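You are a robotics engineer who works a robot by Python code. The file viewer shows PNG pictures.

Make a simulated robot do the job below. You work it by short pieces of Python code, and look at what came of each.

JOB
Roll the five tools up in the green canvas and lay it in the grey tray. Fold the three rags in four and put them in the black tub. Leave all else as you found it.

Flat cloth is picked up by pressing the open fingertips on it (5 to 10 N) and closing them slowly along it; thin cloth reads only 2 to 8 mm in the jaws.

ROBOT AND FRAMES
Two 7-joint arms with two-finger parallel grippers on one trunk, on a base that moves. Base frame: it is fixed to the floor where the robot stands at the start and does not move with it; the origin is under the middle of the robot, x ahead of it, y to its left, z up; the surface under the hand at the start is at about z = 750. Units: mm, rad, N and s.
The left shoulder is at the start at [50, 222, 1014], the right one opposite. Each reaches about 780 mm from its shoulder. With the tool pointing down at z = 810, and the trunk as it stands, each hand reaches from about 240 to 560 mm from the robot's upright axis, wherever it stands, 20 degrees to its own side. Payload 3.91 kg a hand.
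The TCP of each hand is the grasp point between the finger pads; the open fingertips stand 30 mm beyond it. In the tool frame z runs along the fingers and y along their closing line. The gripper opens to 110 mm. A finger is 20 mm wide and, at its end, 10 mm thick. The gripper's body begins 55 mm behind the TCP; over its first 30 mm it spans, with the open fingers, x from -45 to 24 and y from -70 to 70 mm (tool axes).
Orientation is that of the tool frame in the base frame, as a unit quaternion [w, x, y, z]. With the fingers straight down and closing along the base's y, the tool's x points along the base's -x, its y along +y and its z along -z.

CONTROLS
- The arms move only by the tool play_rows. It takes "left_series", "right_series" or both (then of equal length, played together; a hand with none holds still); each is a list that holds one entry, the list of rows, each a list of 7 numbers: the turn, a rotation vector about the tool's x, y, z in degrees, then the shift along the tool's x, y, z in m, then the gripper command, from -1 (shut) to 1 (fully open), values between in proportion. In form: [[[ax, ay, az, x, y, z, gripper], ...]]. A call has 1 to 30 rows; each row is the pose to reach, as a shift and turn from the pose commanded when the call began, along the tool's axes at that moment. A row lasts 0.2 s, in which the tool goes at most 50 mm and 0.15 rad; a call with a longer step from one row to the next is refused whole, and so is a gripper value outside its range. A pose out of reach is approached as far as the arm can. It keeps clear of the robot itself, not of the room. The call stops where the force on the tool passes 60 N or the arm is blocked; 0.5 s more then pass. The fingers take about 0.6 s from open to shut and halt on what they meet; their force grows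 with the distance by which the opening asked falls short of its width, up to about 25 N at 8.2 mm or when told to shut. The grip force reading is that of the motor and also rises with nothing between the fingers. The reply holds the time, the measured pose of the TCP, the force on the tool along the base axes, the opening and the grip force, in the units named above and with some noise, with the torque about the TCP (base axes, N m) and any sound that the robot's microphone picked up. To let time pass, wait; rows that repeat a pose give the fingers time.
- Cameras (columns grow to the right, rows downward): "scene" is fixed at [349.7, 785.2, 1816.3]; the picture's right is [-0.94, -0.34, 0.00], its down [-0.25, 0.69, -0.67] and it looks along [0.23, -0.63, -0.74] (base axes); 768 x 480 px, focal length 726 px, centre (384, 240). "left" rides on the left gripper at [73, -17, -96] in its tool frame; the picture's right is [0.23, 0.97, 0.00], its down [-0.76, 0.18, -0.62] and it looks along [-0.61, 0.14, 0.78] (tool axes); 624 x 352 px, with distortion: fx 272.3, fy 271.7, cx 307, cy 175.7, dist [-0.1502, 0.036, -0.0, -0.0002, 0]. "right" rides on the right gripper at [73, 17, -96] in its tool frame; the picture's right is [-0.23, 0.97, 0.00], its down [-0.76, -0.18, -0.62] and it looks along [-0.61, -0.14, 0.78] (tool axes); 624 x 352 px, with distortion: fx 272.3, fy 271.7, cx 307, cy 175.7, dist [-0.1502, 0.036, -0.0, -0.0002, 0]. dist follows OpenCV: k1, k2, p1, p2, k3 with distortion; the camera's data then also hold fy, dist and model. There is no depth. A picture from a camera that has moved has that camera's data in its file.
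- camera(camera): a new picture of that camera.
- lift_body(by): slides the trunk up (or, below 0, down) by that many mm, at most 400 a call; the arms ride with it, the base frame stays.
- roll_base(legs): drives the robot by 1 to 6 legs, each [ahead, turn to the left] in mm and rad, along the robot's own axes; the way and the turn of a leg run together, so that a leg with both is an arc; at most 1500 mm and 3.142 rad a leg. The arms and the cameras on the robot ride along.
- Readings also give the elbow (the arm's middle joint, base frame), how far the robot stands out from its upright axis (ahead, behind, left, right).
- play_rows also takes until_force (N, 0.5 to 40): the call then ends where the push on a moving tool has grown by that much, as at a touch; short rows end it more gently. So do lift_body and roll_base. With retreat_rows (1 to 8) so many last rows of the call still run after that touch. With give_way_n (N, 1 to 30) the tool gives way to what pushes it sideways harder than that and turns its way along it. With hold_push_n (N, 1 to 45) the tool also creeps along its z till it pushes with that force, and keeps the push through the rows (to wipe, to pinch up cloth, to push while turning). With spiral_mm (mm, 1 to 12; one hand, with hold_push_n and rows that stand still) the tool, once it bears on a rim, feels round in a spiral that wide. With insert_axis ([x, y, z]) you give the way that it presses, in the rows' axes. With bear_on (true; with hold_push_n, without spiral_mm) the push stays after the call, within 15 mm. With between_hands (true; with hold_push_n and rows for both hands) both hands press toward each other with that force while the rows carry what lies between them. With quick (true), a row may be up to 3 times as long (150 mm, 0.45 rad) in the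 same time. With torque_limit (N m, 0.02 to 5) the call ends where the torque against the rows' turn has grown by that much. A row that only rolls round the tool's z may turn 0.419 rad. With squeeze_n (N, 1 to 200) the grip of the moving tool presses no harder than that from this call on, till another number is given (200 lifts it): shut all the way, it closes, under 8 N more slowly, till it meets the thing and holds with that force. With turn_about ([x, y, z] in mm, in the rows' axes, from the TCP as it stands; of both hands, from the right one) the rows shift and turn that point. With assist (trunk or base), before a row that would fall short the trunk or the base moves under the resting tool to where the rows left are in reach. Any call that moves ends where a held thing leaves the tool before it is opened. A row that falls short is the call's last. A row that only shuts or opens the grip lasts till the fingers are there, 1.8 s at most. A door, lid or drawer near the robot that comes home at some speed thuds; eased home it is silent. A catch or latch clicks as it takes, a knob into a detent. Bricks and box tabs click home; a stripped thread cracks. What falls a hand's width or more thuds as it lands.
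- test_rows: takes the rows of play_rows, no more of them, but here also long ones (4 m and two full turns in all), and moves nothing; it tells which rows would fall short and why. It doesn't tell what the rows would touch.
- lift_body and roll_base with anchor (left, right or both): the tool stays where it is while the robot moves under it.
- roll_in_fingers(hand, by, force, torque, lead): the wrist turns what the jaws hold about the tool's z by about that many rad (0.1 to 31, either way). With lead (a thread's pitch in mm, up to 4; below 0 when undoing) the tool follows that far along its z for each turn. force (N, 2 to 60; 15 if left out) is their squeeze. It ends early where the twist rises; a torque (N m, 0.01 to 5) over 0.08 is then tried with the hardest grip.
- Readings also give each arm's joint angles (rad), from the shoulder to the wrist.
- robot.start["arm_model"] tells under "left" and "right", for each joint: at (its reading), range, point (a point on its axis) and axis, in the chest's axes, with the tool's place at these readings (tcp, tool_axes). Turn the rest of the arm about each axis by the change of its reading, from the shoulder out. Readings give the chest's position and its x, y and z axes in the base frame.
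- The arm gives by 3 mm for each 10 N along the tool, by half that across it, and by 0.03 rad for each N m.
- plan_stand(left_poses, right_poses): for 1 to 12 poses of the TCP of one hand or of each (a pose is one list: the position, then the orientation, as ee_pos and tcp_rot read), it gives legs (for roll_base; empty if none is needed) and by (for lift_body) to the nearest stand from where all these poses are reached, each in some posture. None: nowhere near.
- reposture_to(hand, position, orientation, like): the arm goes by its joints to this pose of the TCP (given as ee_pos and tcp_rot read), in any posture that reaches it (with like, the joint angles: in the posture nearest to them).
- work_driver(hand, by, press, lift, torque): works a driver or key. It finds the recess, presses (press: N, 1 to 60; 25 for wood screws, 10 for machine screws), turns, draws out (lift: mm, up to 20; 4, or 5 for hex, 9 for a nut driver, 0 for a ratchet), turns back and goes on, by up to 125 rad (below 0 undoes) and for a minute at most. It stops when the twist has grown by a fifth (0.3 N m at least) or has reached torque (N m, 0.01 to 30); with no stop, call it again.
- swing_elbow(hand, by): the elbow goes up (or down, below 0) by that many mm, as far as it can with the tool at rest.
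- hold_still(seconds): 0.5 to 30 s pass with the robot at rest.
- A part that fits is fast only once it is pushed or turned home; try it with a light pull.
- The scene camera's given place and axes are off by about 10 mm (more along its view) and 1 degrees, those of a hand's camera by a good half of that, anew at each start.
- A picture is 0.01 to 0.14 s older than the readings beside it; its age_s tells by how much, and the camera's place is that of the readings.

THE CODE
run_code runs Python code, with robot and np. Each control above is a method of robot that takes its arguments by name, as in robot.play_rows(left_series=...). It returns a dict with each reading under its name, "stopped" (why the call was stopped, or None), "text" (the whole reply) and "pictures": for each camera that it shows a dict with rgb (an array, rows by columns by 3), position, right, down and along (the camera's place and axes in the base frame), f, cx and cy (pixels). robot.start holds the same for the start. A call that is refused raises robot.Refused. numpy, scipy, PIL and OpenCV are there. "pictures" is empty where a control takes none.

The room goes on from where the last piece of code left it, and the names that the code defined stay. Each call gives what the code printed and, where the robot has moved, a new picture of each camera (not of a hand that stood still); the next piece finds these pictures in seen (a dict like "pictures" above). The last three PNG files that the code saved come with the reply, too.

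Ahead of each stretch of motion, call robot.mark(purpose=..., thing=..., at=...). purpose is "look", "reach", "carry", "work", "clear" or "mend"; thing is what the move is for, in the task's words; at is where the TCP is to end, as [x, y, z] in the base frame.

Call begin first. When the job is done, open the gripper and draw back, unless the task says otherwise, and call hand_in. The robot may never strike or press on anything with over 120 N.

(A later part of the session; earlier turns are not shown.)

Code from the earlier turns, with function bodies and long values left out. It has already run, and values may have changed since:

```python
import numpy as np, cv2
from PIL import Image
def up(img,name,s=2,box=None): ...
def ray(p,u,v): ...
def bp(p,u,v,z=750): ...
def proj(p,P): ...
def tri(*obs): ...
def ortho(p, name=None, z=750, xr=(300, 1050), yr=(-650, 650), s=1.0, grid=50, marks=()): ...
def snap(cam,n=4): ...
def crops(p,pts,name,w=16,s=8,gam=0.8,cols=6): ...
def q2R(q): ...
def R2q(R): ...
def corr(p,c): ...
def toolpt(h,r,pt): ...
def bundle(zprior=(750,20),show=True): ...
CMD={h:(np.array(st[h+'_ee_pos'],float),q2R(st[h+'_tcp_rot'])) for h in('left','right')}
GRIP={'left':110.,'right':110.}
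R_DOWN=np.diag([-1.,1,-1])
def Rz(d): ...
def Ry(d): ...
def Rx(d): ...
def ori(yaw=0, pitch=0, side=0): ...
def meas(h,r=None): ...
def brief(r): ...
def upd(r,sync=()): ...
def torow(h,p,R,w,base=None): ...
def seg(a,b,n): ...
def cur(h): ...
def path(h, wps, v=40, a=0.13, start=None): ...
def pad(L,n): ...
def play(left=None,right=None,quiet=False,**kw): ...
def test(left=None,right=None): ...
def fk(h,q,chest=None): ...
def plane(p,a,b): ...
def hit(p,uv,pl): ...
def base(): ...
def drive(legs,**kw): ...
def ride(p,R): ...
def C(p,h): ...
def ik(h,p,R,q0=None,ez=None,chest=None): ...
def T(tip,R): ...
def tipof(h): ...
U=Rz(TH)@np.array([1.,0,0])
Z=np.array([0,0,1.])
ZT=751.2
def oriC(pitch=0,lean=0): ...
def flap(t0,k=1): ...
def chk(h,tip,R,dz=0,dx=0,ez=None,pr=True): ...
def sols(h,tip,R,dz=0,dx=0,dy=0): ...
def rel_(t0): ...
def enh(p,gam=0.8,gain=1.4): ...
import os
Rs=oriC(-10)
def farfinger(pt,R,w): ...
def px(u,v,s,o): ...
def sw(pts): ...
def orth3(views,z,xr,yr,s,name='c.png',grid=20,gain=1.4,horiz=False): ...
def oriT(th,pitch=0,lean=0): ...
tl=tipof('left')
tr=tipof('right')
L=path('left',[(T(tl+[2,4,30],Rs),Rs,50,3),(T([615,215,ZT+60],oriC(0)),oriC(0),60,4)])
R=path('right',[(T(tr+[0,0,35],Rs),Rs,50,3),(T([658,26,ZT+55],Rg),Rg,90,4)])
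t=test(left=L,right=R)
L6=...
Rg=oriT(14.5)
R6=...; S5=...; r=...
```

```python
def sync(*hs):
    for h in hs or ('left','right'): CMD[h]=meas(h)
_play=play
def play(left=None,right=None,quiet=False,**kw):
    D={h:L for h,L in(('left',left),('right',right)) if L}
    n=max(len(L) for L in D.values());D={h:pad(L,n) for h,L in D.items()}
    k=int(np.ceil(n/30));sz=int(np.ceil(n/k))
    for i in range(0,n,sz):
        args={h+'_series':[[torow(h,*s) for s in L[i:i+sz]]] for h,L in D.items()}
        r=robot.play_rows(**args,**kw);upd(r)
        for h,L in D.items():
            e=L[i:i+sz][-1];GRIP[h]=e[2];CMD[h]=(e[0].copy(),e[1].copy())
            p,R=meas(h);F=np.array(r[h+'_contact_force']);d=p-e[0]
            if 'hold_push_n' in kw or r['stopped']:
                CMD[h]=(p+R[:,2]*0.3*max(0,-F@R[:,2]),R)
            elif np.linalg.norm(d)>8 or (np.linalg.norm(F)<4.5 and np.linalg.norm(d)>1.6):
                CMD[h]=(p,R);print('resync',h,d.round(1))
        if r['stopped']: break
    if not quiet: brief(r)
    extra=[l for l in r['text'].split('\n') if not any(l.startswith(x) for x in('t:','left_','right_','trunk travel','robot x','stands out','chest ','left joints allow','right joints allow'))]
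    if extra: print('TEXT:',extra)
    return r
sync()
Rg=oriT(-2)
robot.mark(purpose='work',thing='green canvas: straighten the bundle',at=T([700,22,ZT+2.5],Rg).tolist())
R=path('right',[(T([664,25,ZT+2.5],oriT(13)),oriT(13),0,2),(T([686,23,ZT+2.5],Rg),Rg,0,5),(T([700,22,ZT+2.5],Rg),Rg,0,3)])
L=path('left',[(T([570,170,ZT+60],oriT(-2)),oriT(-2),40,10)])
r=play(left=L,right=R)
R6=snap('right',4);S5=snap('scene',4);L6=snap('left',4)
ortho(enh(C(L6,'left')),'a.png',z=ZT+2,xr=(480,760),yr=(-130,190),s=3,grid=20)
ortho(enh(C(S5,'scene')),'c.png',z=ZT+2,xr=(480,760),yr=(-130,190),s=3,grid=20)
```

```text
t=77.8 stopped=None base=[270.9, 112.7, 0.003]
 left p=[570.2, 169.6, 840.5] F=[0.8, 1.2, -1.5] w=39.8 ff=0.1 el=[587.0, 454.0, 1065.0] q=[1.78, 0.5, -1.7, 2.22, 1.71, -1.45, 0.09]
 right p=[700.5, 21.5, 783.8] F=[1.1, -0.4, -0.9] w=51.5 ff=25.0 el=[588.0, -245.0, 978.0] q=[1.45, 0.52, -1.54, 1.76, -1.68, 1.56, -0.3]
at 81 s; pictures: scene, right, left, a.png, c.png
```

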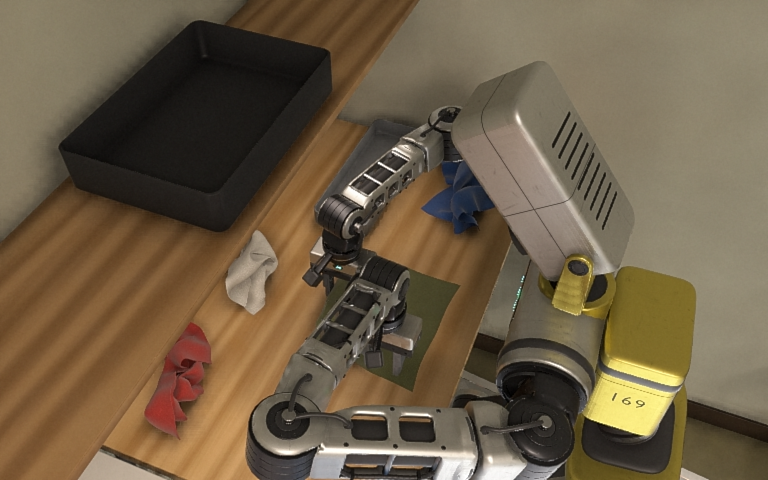

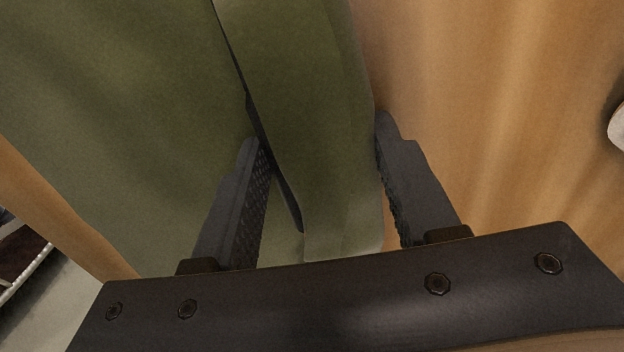

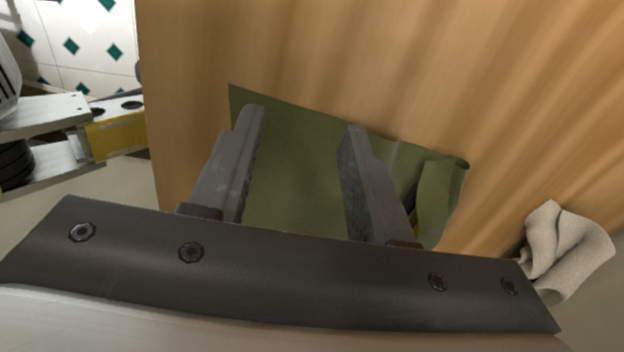

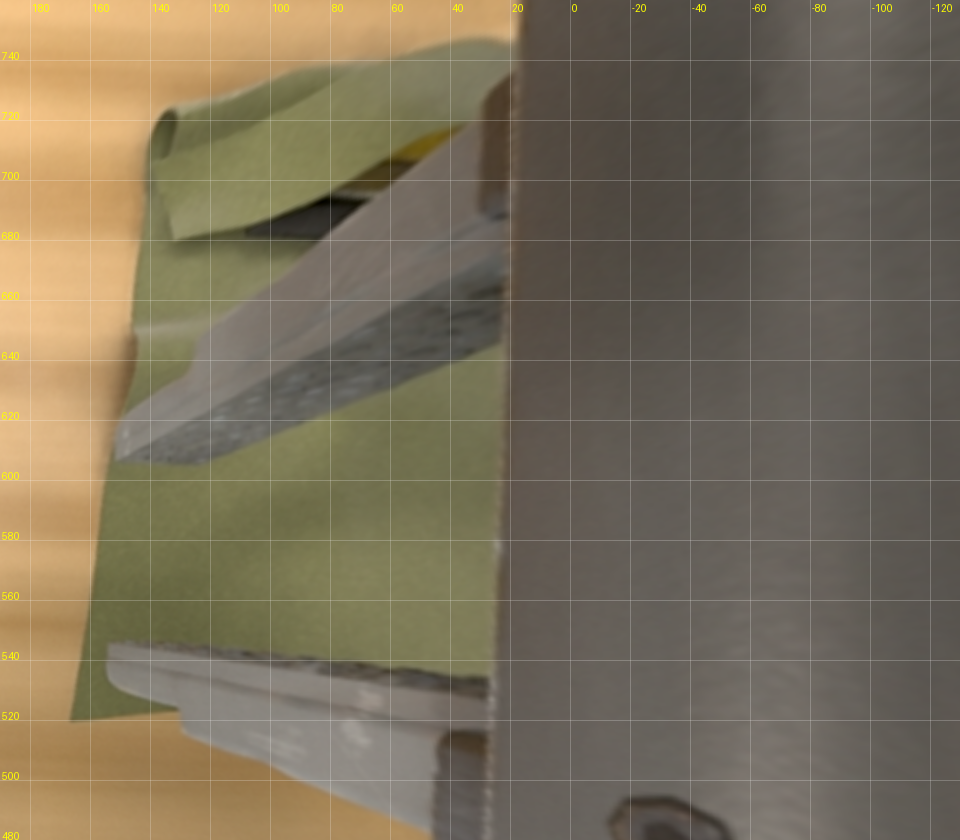

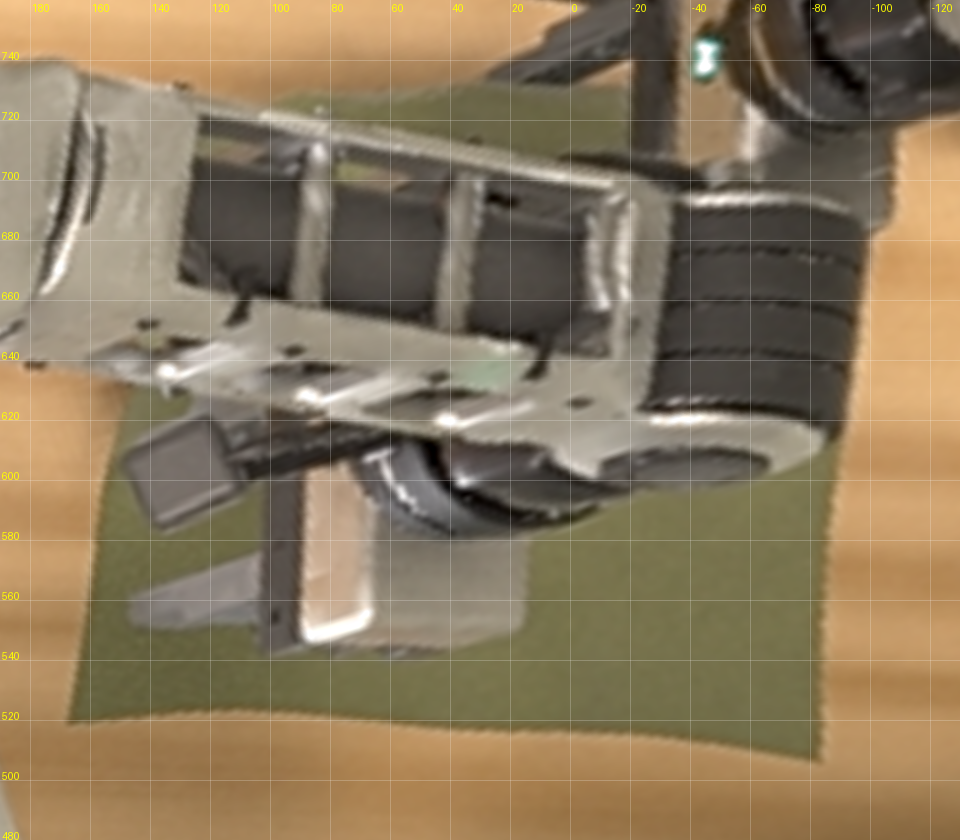

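```python
Rg=oriT(-3)
robot.mark(purpose='reach',thing='near edge of the green canvas',at=[543,40,782])
r=play(right=path('right',[(None,None,62)]),quiet=True)
R=path('right',[(T([700,20,ZT+40],Rg),Rg,62,2),(T([560,-40,ZT+40],Rg),Rg,34),(T([537,-43,ZT+18],Rg),Rg,34),(T([537,-43,ZT+3],Rg),Rg,34,2)])
L=path('left',[(T([552,140,ZT+45],Rg),Rg,34,len(R)-4),(T([548,124,ZT+18],Rg),Rg,34,2),(T([548,124,ZT+3],Rg),Rg,34,2)])
t=test(left=L,right=R)
def pinchrows(h,w): return path(h,[(None,None,w,3),(None,None,8,4),(None,None,0),(None,None,0)])
if 'every row' in t['text']:
    r=play(left=L,right=R)
    R6=snap('right',2);L6=snap('left',2)
    orth3([C(L6,'left'),C(R6,'right')],ZT+1,(490,640),(-130,190),3)
```

```text
every row is in reach
t=84.7 stopped=None base=[270.9, 112.7, 0.003]
 left p=[548.2, 123.8, 783.3] F=[-0.1, 0.9, -0.2] w=33.8 ff=0.0 el=[611.0, 396.0, 1039.0] q=[1.69, 0.29, -1.8, 2.17, 1.56, -1.35, 0.24]
 right p=[537.1, -43.3, 784.3] F=[0.1, 0.5, 1.8] w=34.0 ff=0.2 el=[523.0, -332.0, 976.0] q=[1.41, 0.88, -1.57, 2.48, -1.73, 1.57, 0.07]
at 85 s; pictures: scene, right, left, c.png
```

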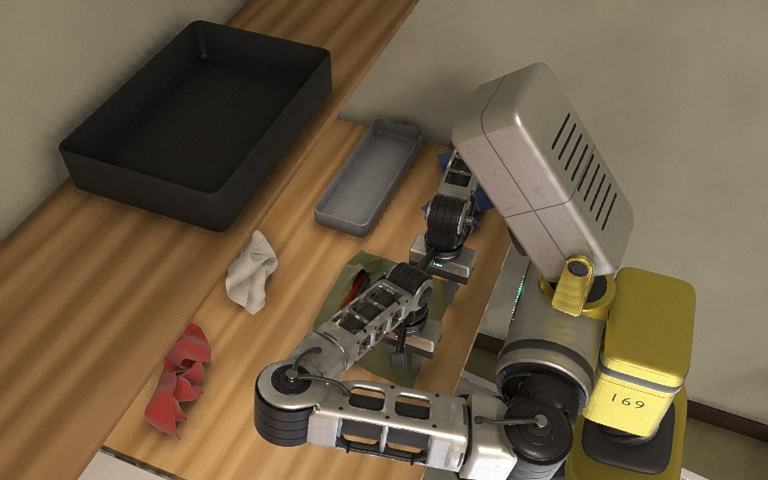

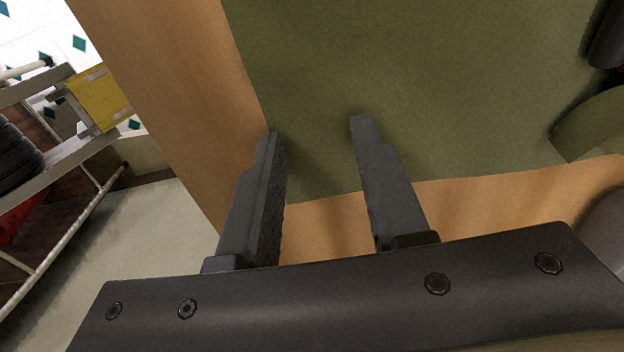

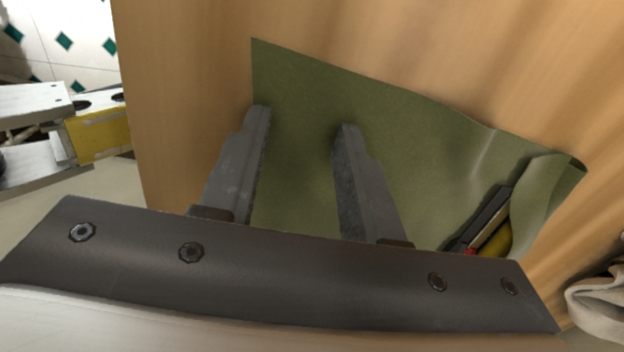

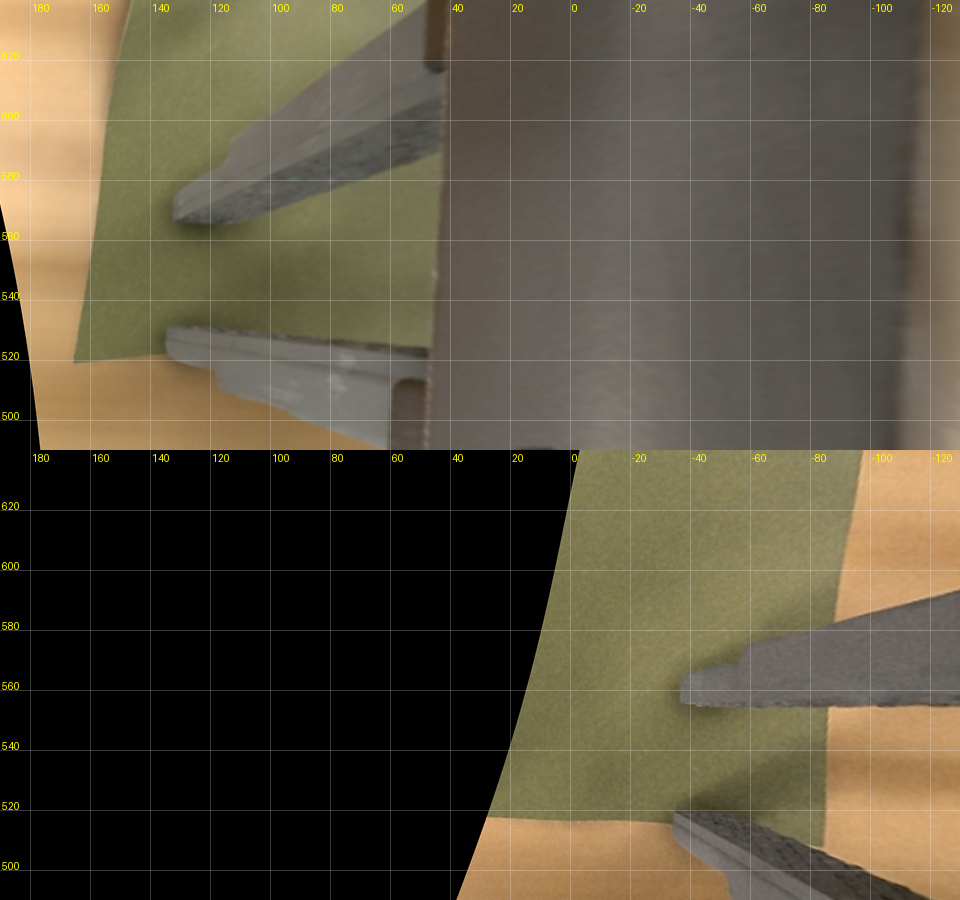

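```python
pr=CMD['right'][0]+[2.5,0,0]
L=pinchrows('left',34);R=path('right',[(pr,None,34,1),(None,None,34,2),(None,None,8,4),(None,None,0),(None,None,0)])
r=play(left=L,right=R,hold_push_n=7)
R6=snap('right',2);L6=snap('left',2);S5=snap('scene',3)
orth3([C(L6,'left'),C(R6,'right'),C(S5,'scene')],ZT+6,(490,760),(-130,190),1.6,horiz=True)
```

```text
t=86.8 stopped=None base=[270.9, 112.7, 0.003]
 left p=[548.3, 123.3, 781.1] F=[-0.8, -0.3, 7.6] w=2.0 ff=16.5 el=[611.0, 397.0, 1037.0] q=[1.68, 0.29, -1.81, 2.17, 1.55, -1.34, 0.24]
 right p=[539.2, -43.3, 781.3] F=[0.7, 2.2, 6.2] w=2.0 ff=15.4 el=[523.0, -332.0, 974.0] q=[1.4, 0.88, -1.57, 2.47, -1.74, 1.57, 0.06]
at 87 s; pictures: scene, right, left, c.png
```

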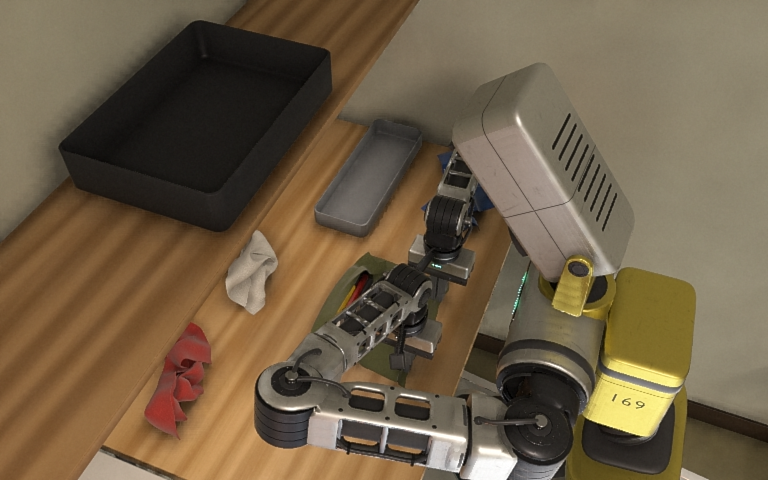

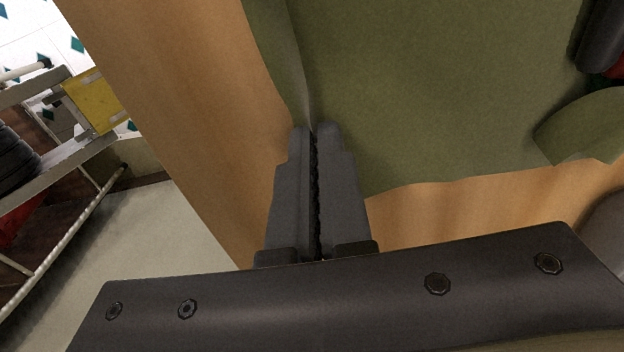

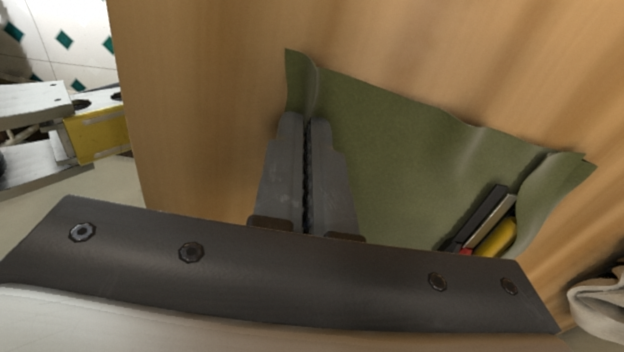

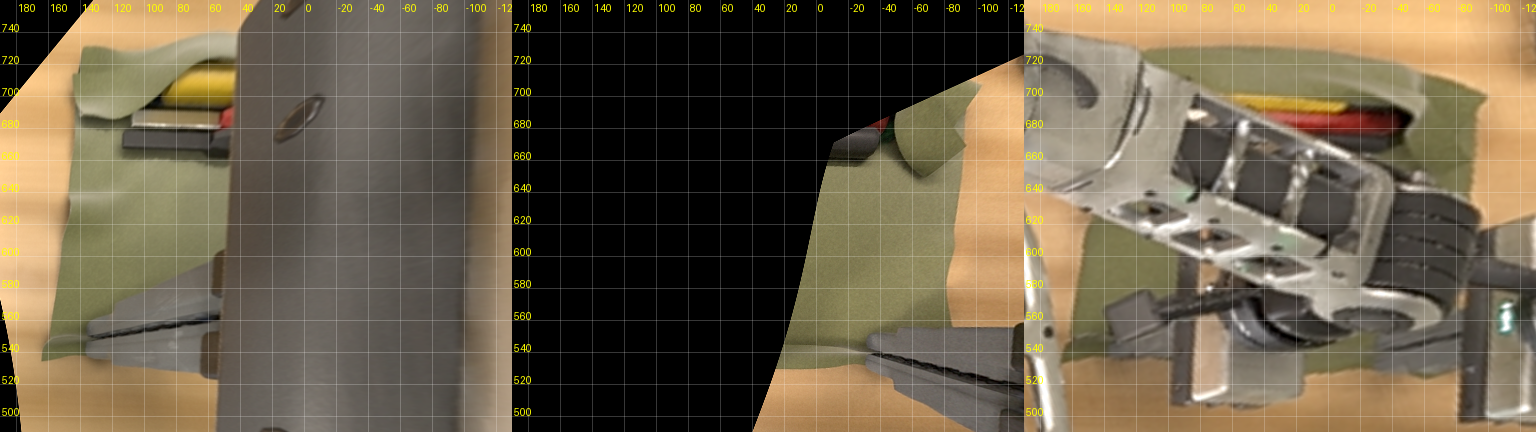

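```python
tl,tr=tipof('left'),tipof('right');TH=-3
tl0=np.array([tl[0],tl[1],ZT]);tr0=np.array([tr[0],tr[1],ZT])
def both(pts,w=0):
    o=[]
    for t0 in(tl0,tr0): o.append([(T(t0+U*du+Z*dz,oriC(p)),oriC(p),w,n) for du,dz,p,n in pts])
    return path('left',o[0]),path('right',o[1])
L,R=both([(-2,8,-4,2),(-85,12,-30,8),(-76,50,-27,2),(-52,84,-22,2),(-15,108,-12,2),(25,116,-3,2)])
t=test(left=L,right=R)
if 'every row' in t['text']:
    robot.mark(purpose='work',thing='green canvas: roll the tools to its far end',at=L[-1][0].tolist())
    r=play(left=L,right=R)
    R6=snap('right',2);L6=snap('left',2);S5=snap('scene',3)
    orth3([C(L6,'left'),C(R6,'right'),C(S5,'scene')],ZT+8,(490,760),(-130,190),1.6,horiz=True)
```

```text
every row is in reach
resync right [ 1.7 -0.3 -0.2]
t=90.9 stopped=None base=[270.9, 112.7, 0.003]
 left p=[574.4, 122.3, 897.5] F=[1.6, 1.9, -0.3] w=2.0 ff=16.2 el=[597.0, 410.0, 1090.0] q=[1.86, 0.34, -1.57, 2.03, 1.9, -1.54, 0.06]
 right p=[567.6, -44.9, 897.0] F=[-0.6, -0.3, 0.0] w=2.0 ff=15.2 el=[533.0, -324.0, 1028.0] q=[1.64, 0.84, -1.32, 2.3, -1.28, 1.76, -0.03]
at 91 s; pictures: scene, right, left, c.png
```

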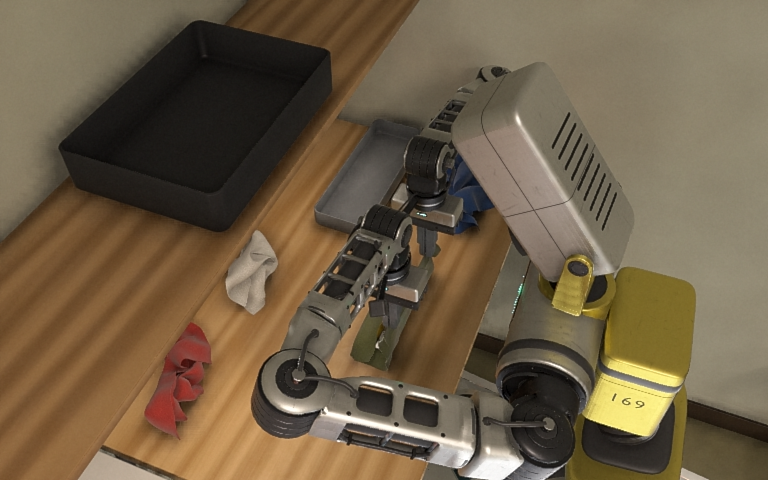

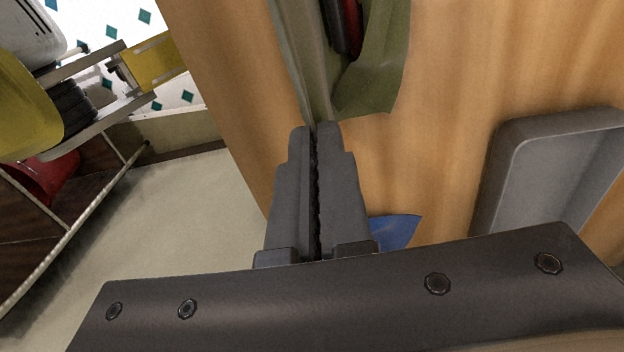

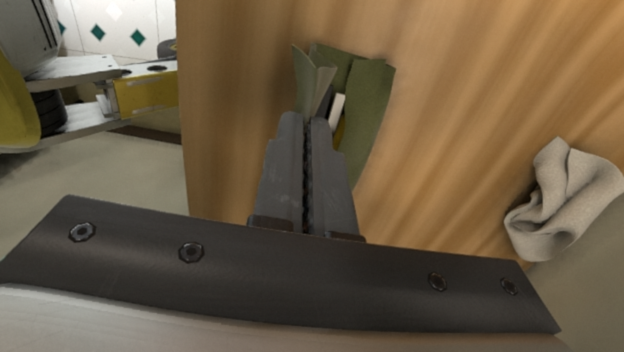

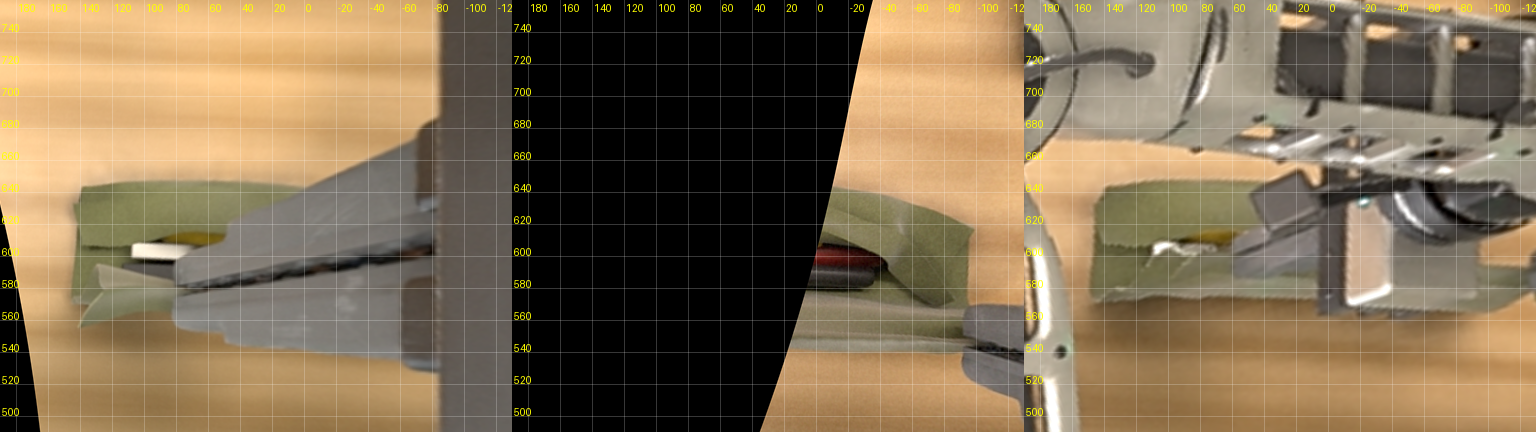

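```python
def look3(z=ZT+8,xr=(540,740)):
    global R6,L6,S5
    R6=snap('right',3);L6=snap('left',3);S5=snap('scene',4)
    orth3([C(L6,'left'),C(R6,'right'),C(S5,'scene')],z,xr,(-130,190),2.4,name='c.png')
    up(enh(S5)['rgb'],'a.png',6,(300,230,480,400))
L,R=both([(42,150,0,5)])
r=play(left=L,right=R);look3()
```

```text
t=92.8 stopped=None base=[270.9, 112.7, 0.003]
 left p=[589.1, 121.1, 931.2] F=[-0.6, 0.9, -1.0] w=2.0 ff=15.5 el=[592.0, 409.0, 1107.0] q=[1.91, 0.34, -1.52, 1.97, 1.93, -1.6, 0.02]
 right p=[580.3, -45.3, 931.0] F=[-0.4, 0.1, 1.4] w=2.0 ff=15.9 el=[533.0, -321.0, 1049.0] q=[1.73, 0.83, -1.3, 2.24, -1.23, 1.8, -0.05]
at 93 s; pictures: scene, right, left, c.png, a.png
```

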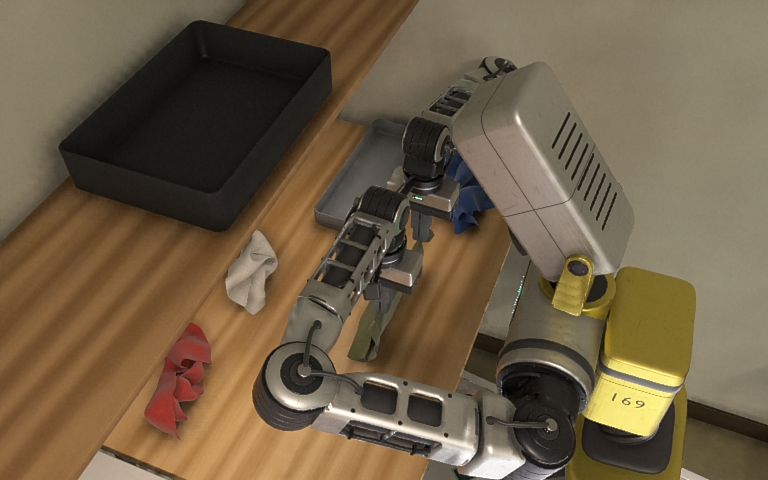

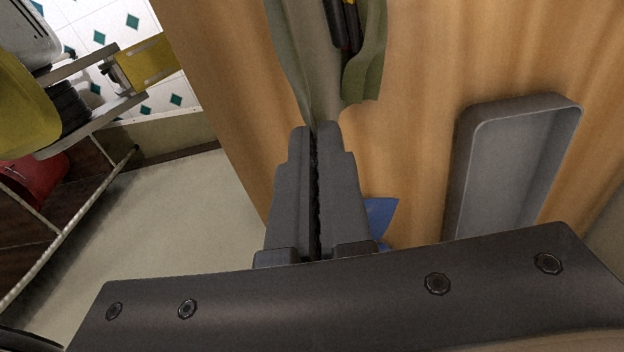

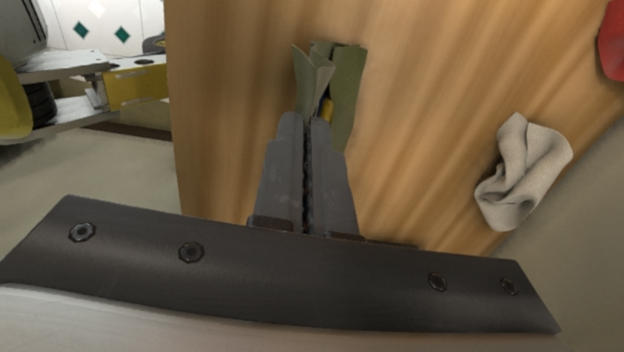

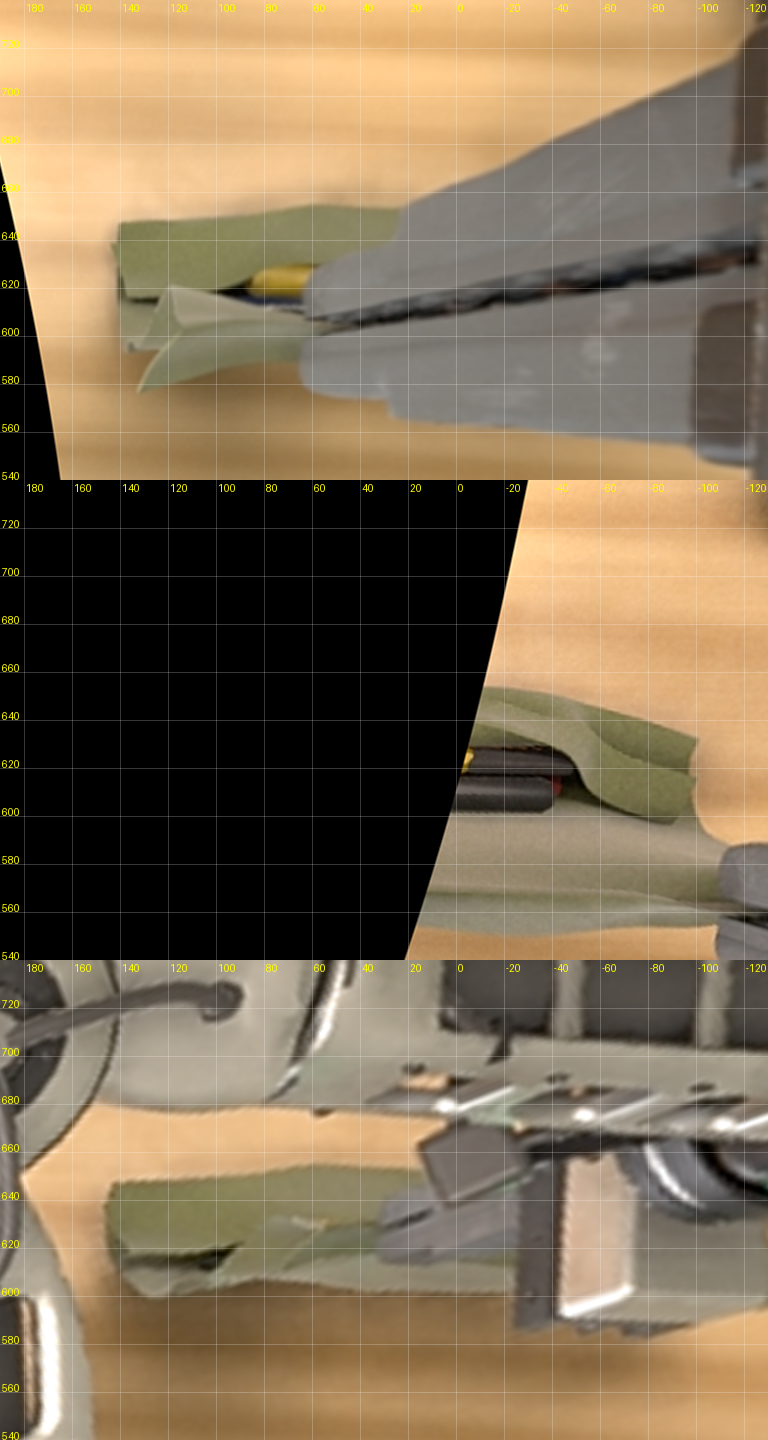

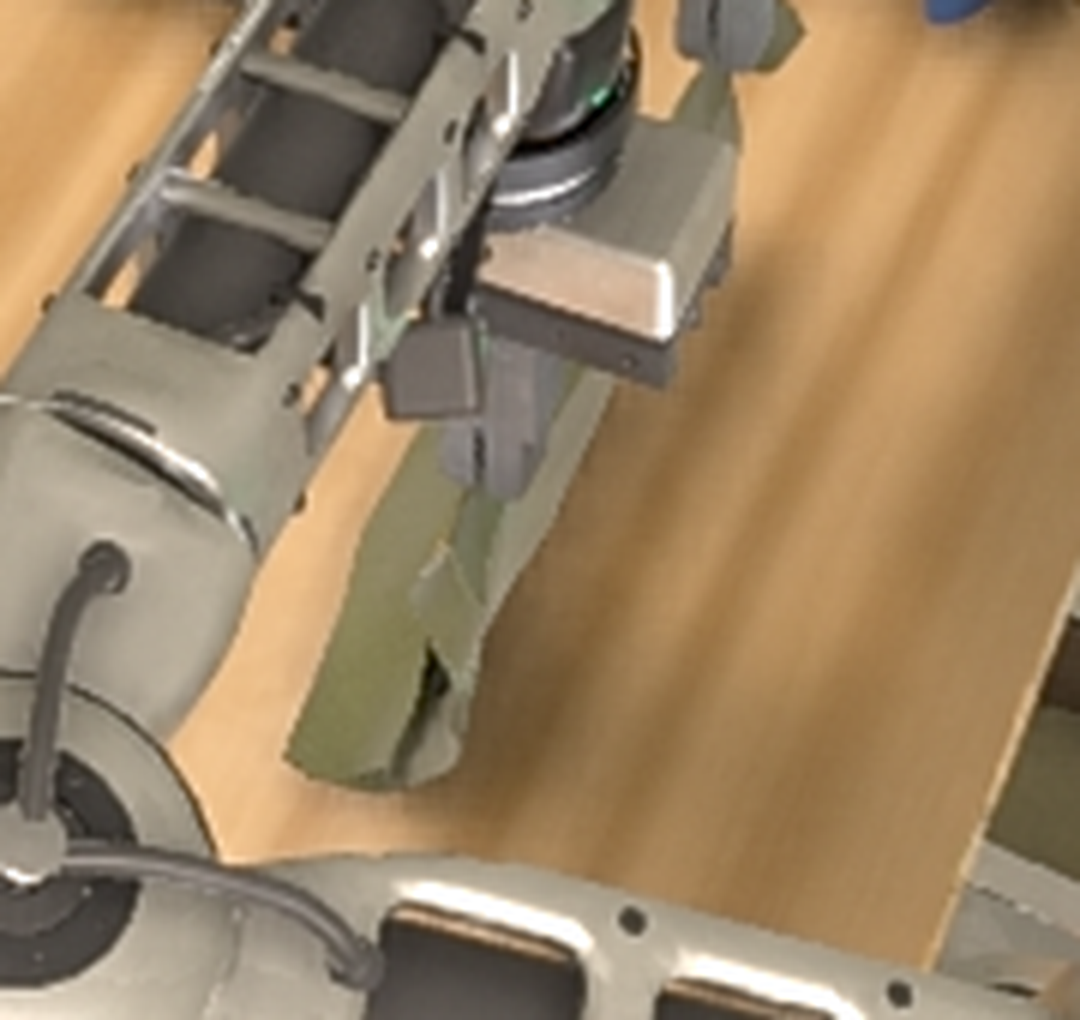

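```python
L,R=both([(60,172,0,4)])
r=play(left=L,right=R);look3()
```

```text
t=94.4 stopped=None base=[270.9, 112.7, 0.003]
 left p=[607.5, 119.9, 953.7] F=[0.6, 1.4, -0.5] w=2.0 ff=16.2 el=[590.0, 406.0, 1114.0] q=[1.94, 0.32, -1.49, 1.87, 1.96, -1.65, -0.05]
 right p=[598.7, -46.1, 952.7] F=[1.5, -0.7, -0.2] w=2.0 ff=15.7 el=[533.0, -317.0, 1067.0] q=[1.82, 0.81, -1.34, 2.14, -1.19, 1.81, -0.12]
at 95 s; pictures: scene, right, left, c.png, a.png
```

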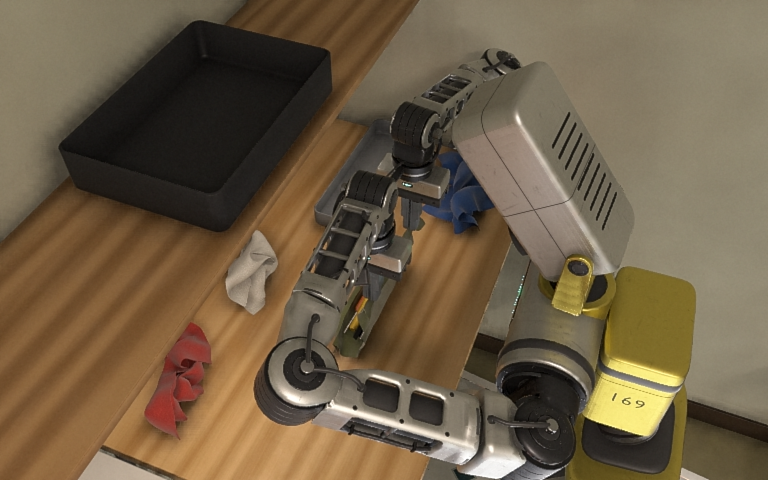

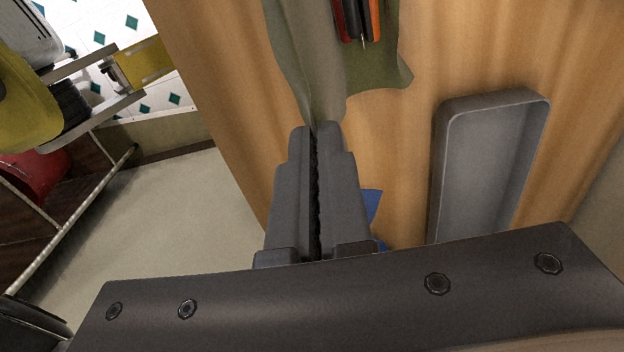

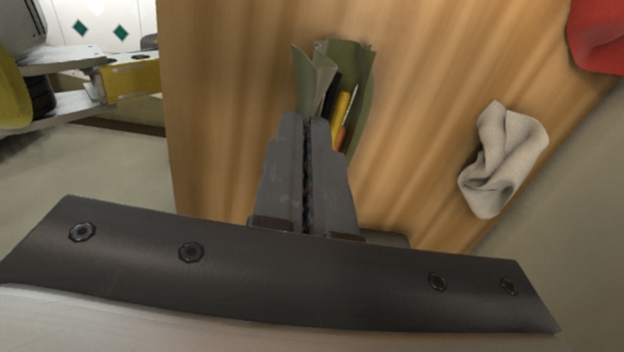

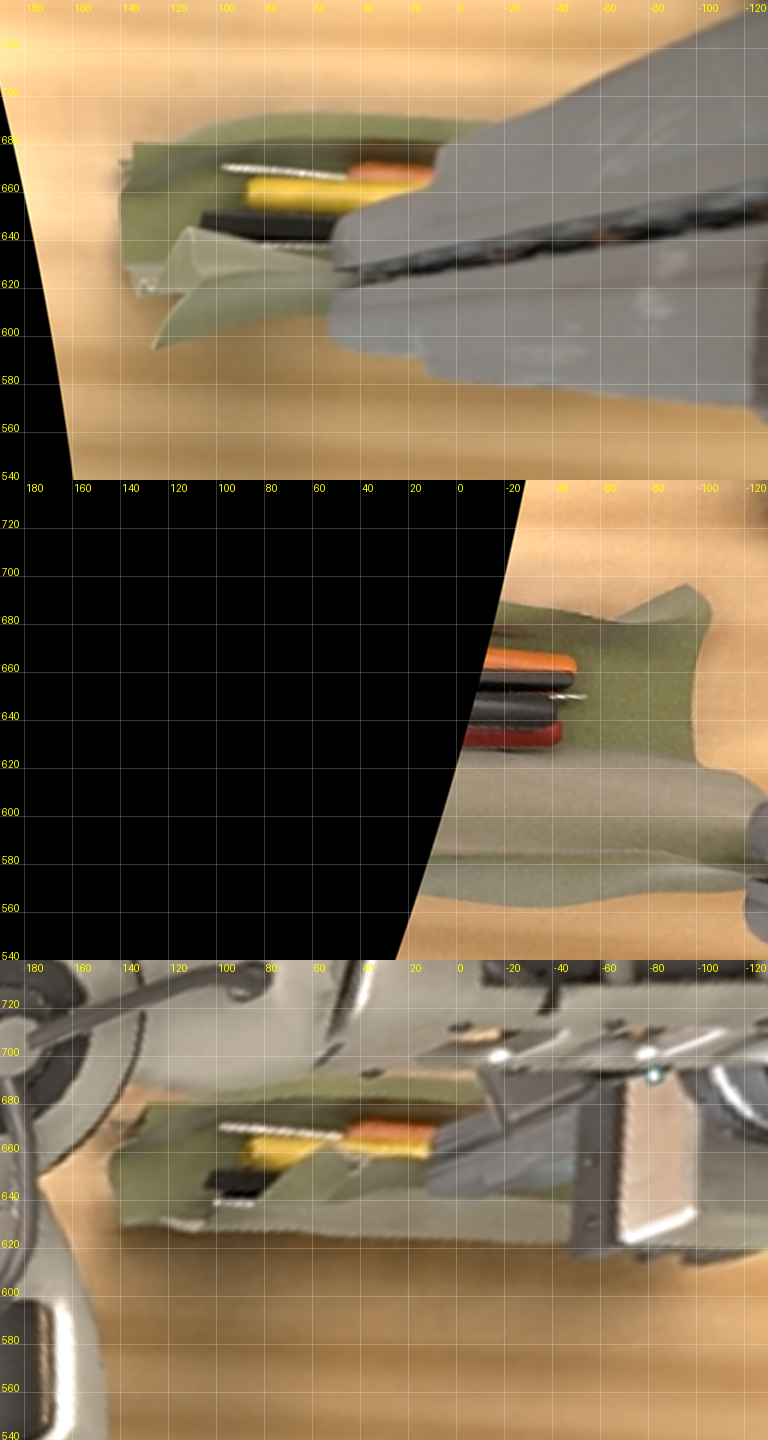

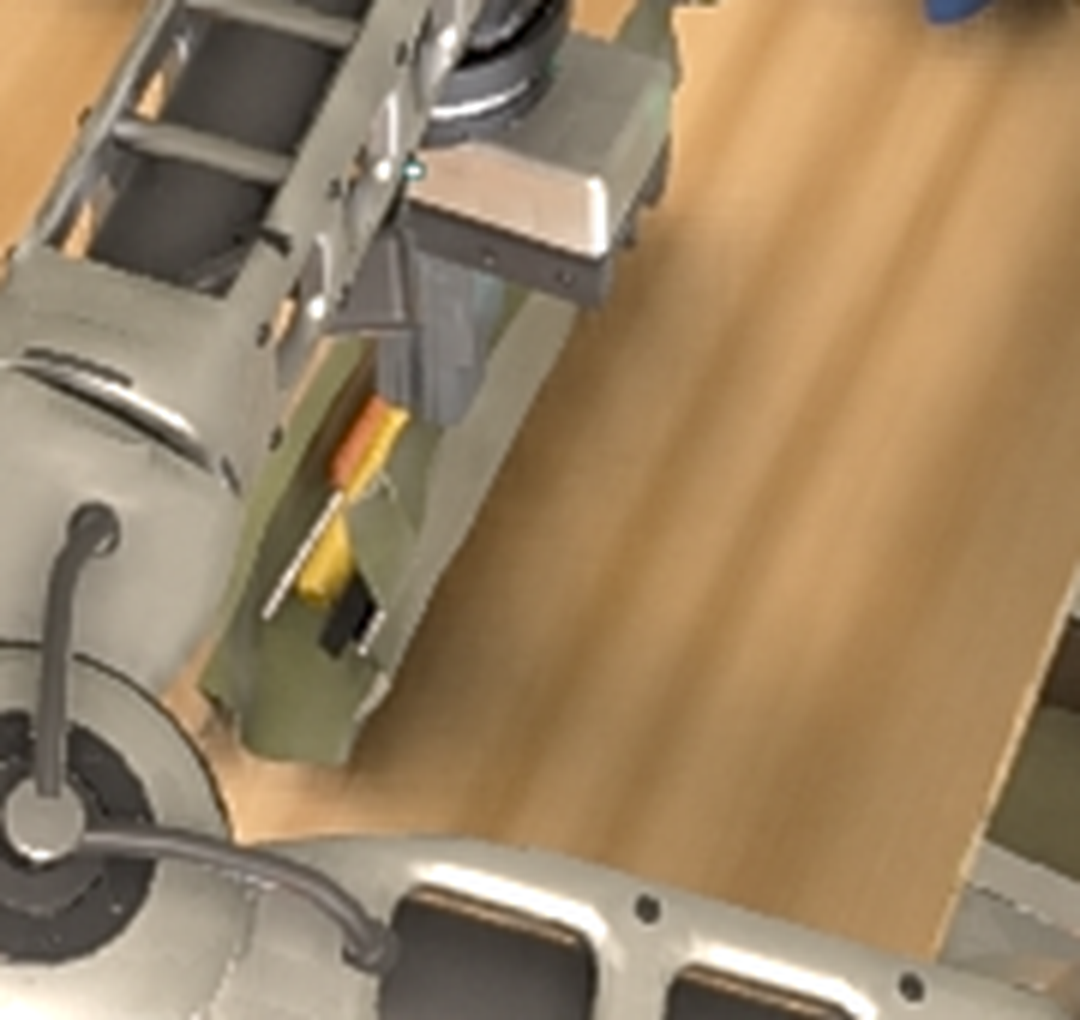

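```python
# du is measured from the pinch (x about 544 on the centre line)
L,R=both([(92,177,10,2),(128,171,24,2),(163,156,33,2),(196,128,33,2),(218,98,28,2),(233,60,14,2),(234,25,-5,3),(226,7,-20,3)])
t=test(left=L,right=R)
for s in L[::2]: print((s[0]-190*s[1][:,2]).round(),end=' ')
if 'every row' in t['text']:
    robot.mark(purpose='work',thing='green canvas: wind it over the tools',at=L[-1][0].tolist())
    r=play(left=L,right=R);look3(xr=(600,830))
```

```text
every row is in reach
[ 605.  120. 1145.] [ 594.  121. 1135.] [ 589.  121. 1108.] [ 608.  120. 1078.] [ 643.  119. 1054.] [ 695.  116. 1035.] [ 752.  113. 1017.] [801. 110. 995.] [833. 109. 976.] resync right [-1.4  1.1 -0.3]
t=98.7 stopped=None base=[270.9, 112.7, 0.003]
 left p=[784.0, 111.6, 787.2] F=[1.5, 3.0, -2.3] w=2.0 ff=16.4 el=[614.0, 275.0, 993.0] q=[1.52, -0.12, -1.68, 0.57, 1.83, -1.75, -0.92]
 right p=[773.9, -54.1, 786.1] F=[0.6, -0.1, 2.3] w=2.0 ff=15.2 el=[600.0, -218.0, 983.0] q=[1.48, 0.42, -1.56, 1.08, -1.4, 1.77, -0.84]
at 99 s; pictures: scene, right, left, c.png, a.png
```

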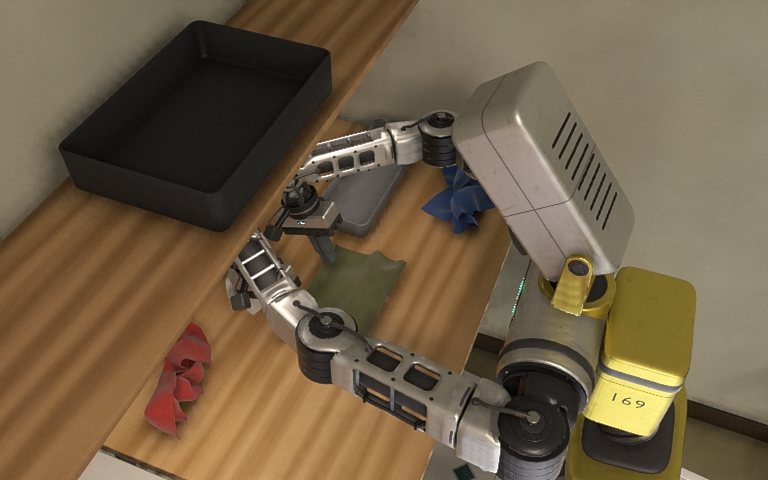

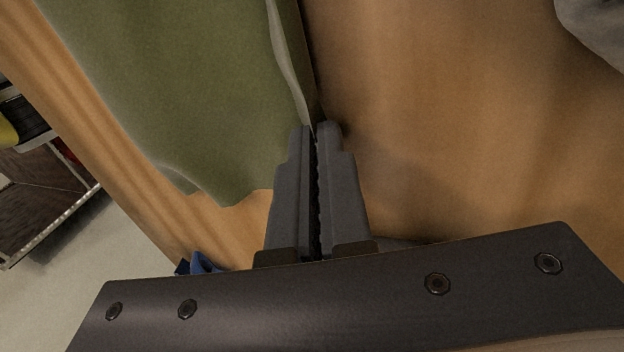

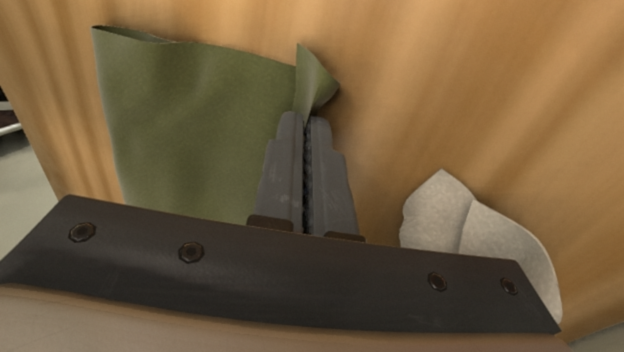

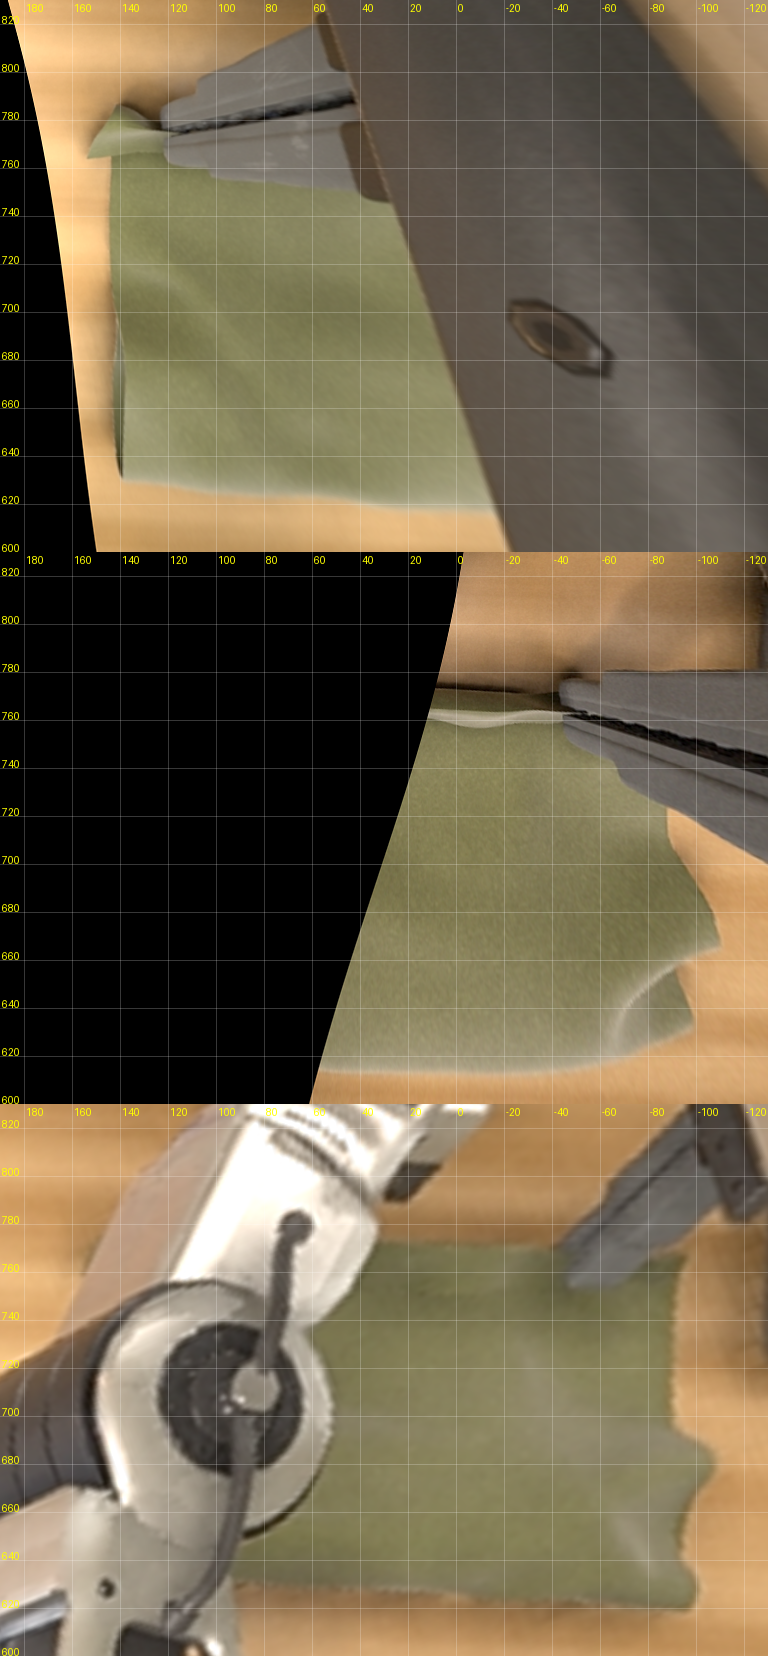

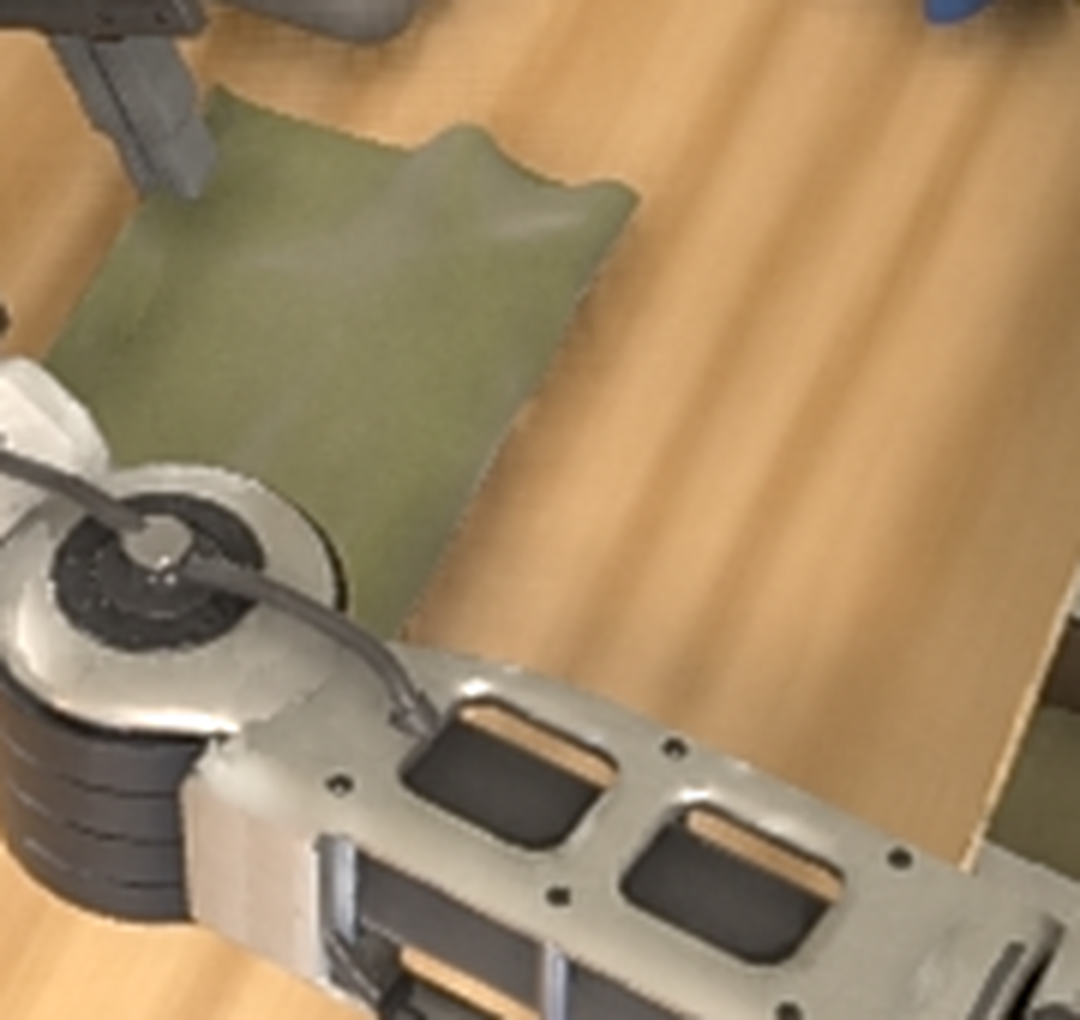

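```python
tl,tr=tipof('left'),tipof('right')
def rel2(t0): return [(T(t0+U*5+Z*2,oriC(-18)),oriC(-18),14,2),(T(t0+U*32+Z*2,oriC(-8)),oriC(-8),14,4),(T(t0+U*36+Z*30,oriC(0)),oriC(0),24,2)]
Rg=oriT(-3.2);Rpark=oriT(-3,0,-30)
L=path('left',rel2(tl)+[(T([650,235,ZT+75],Rpark),Rpark,40,6)])
R=path('right',rel2(tr)+[(T([720,-15,ZT+62],Rg),Rg,60,3),(T([650,26,ZT+55],Rg),Rg,100,3)])
t=test(left=L,right=R)
if 'every row' in t['text']:
    robot.mark(purpose='reach',thing='roll of green canvas',at=R[-1][0].tolist())
    r=play(left=L,right=R);look3(xr=(600,830))
```

```text
every row is in reach
t=101.9 stopped=None base=[270.9, 112.7, 0.003]
 left p=[649.8, 250.3, 853.2] F=[3.2, 1.5, -2.4] w=40.2 ff=0.1 el=[484.0, 580.0, 1009.0] q=[1.58, 1.06, -1.54, 2.08, 1.9, -1.17, -0.66]
 right p=[650.0, 25.2, 835.6] F=[1.3, 1.0, 0.9] w=99.5 ff=0.0 el=[585.0, -256.0, 1013.0] q=[1.59, 0.56, -1.53, 1.97, -1.54, 1.61, -0.09]
at 102 s; pictures: scene, right, left, c.png, a.png
```

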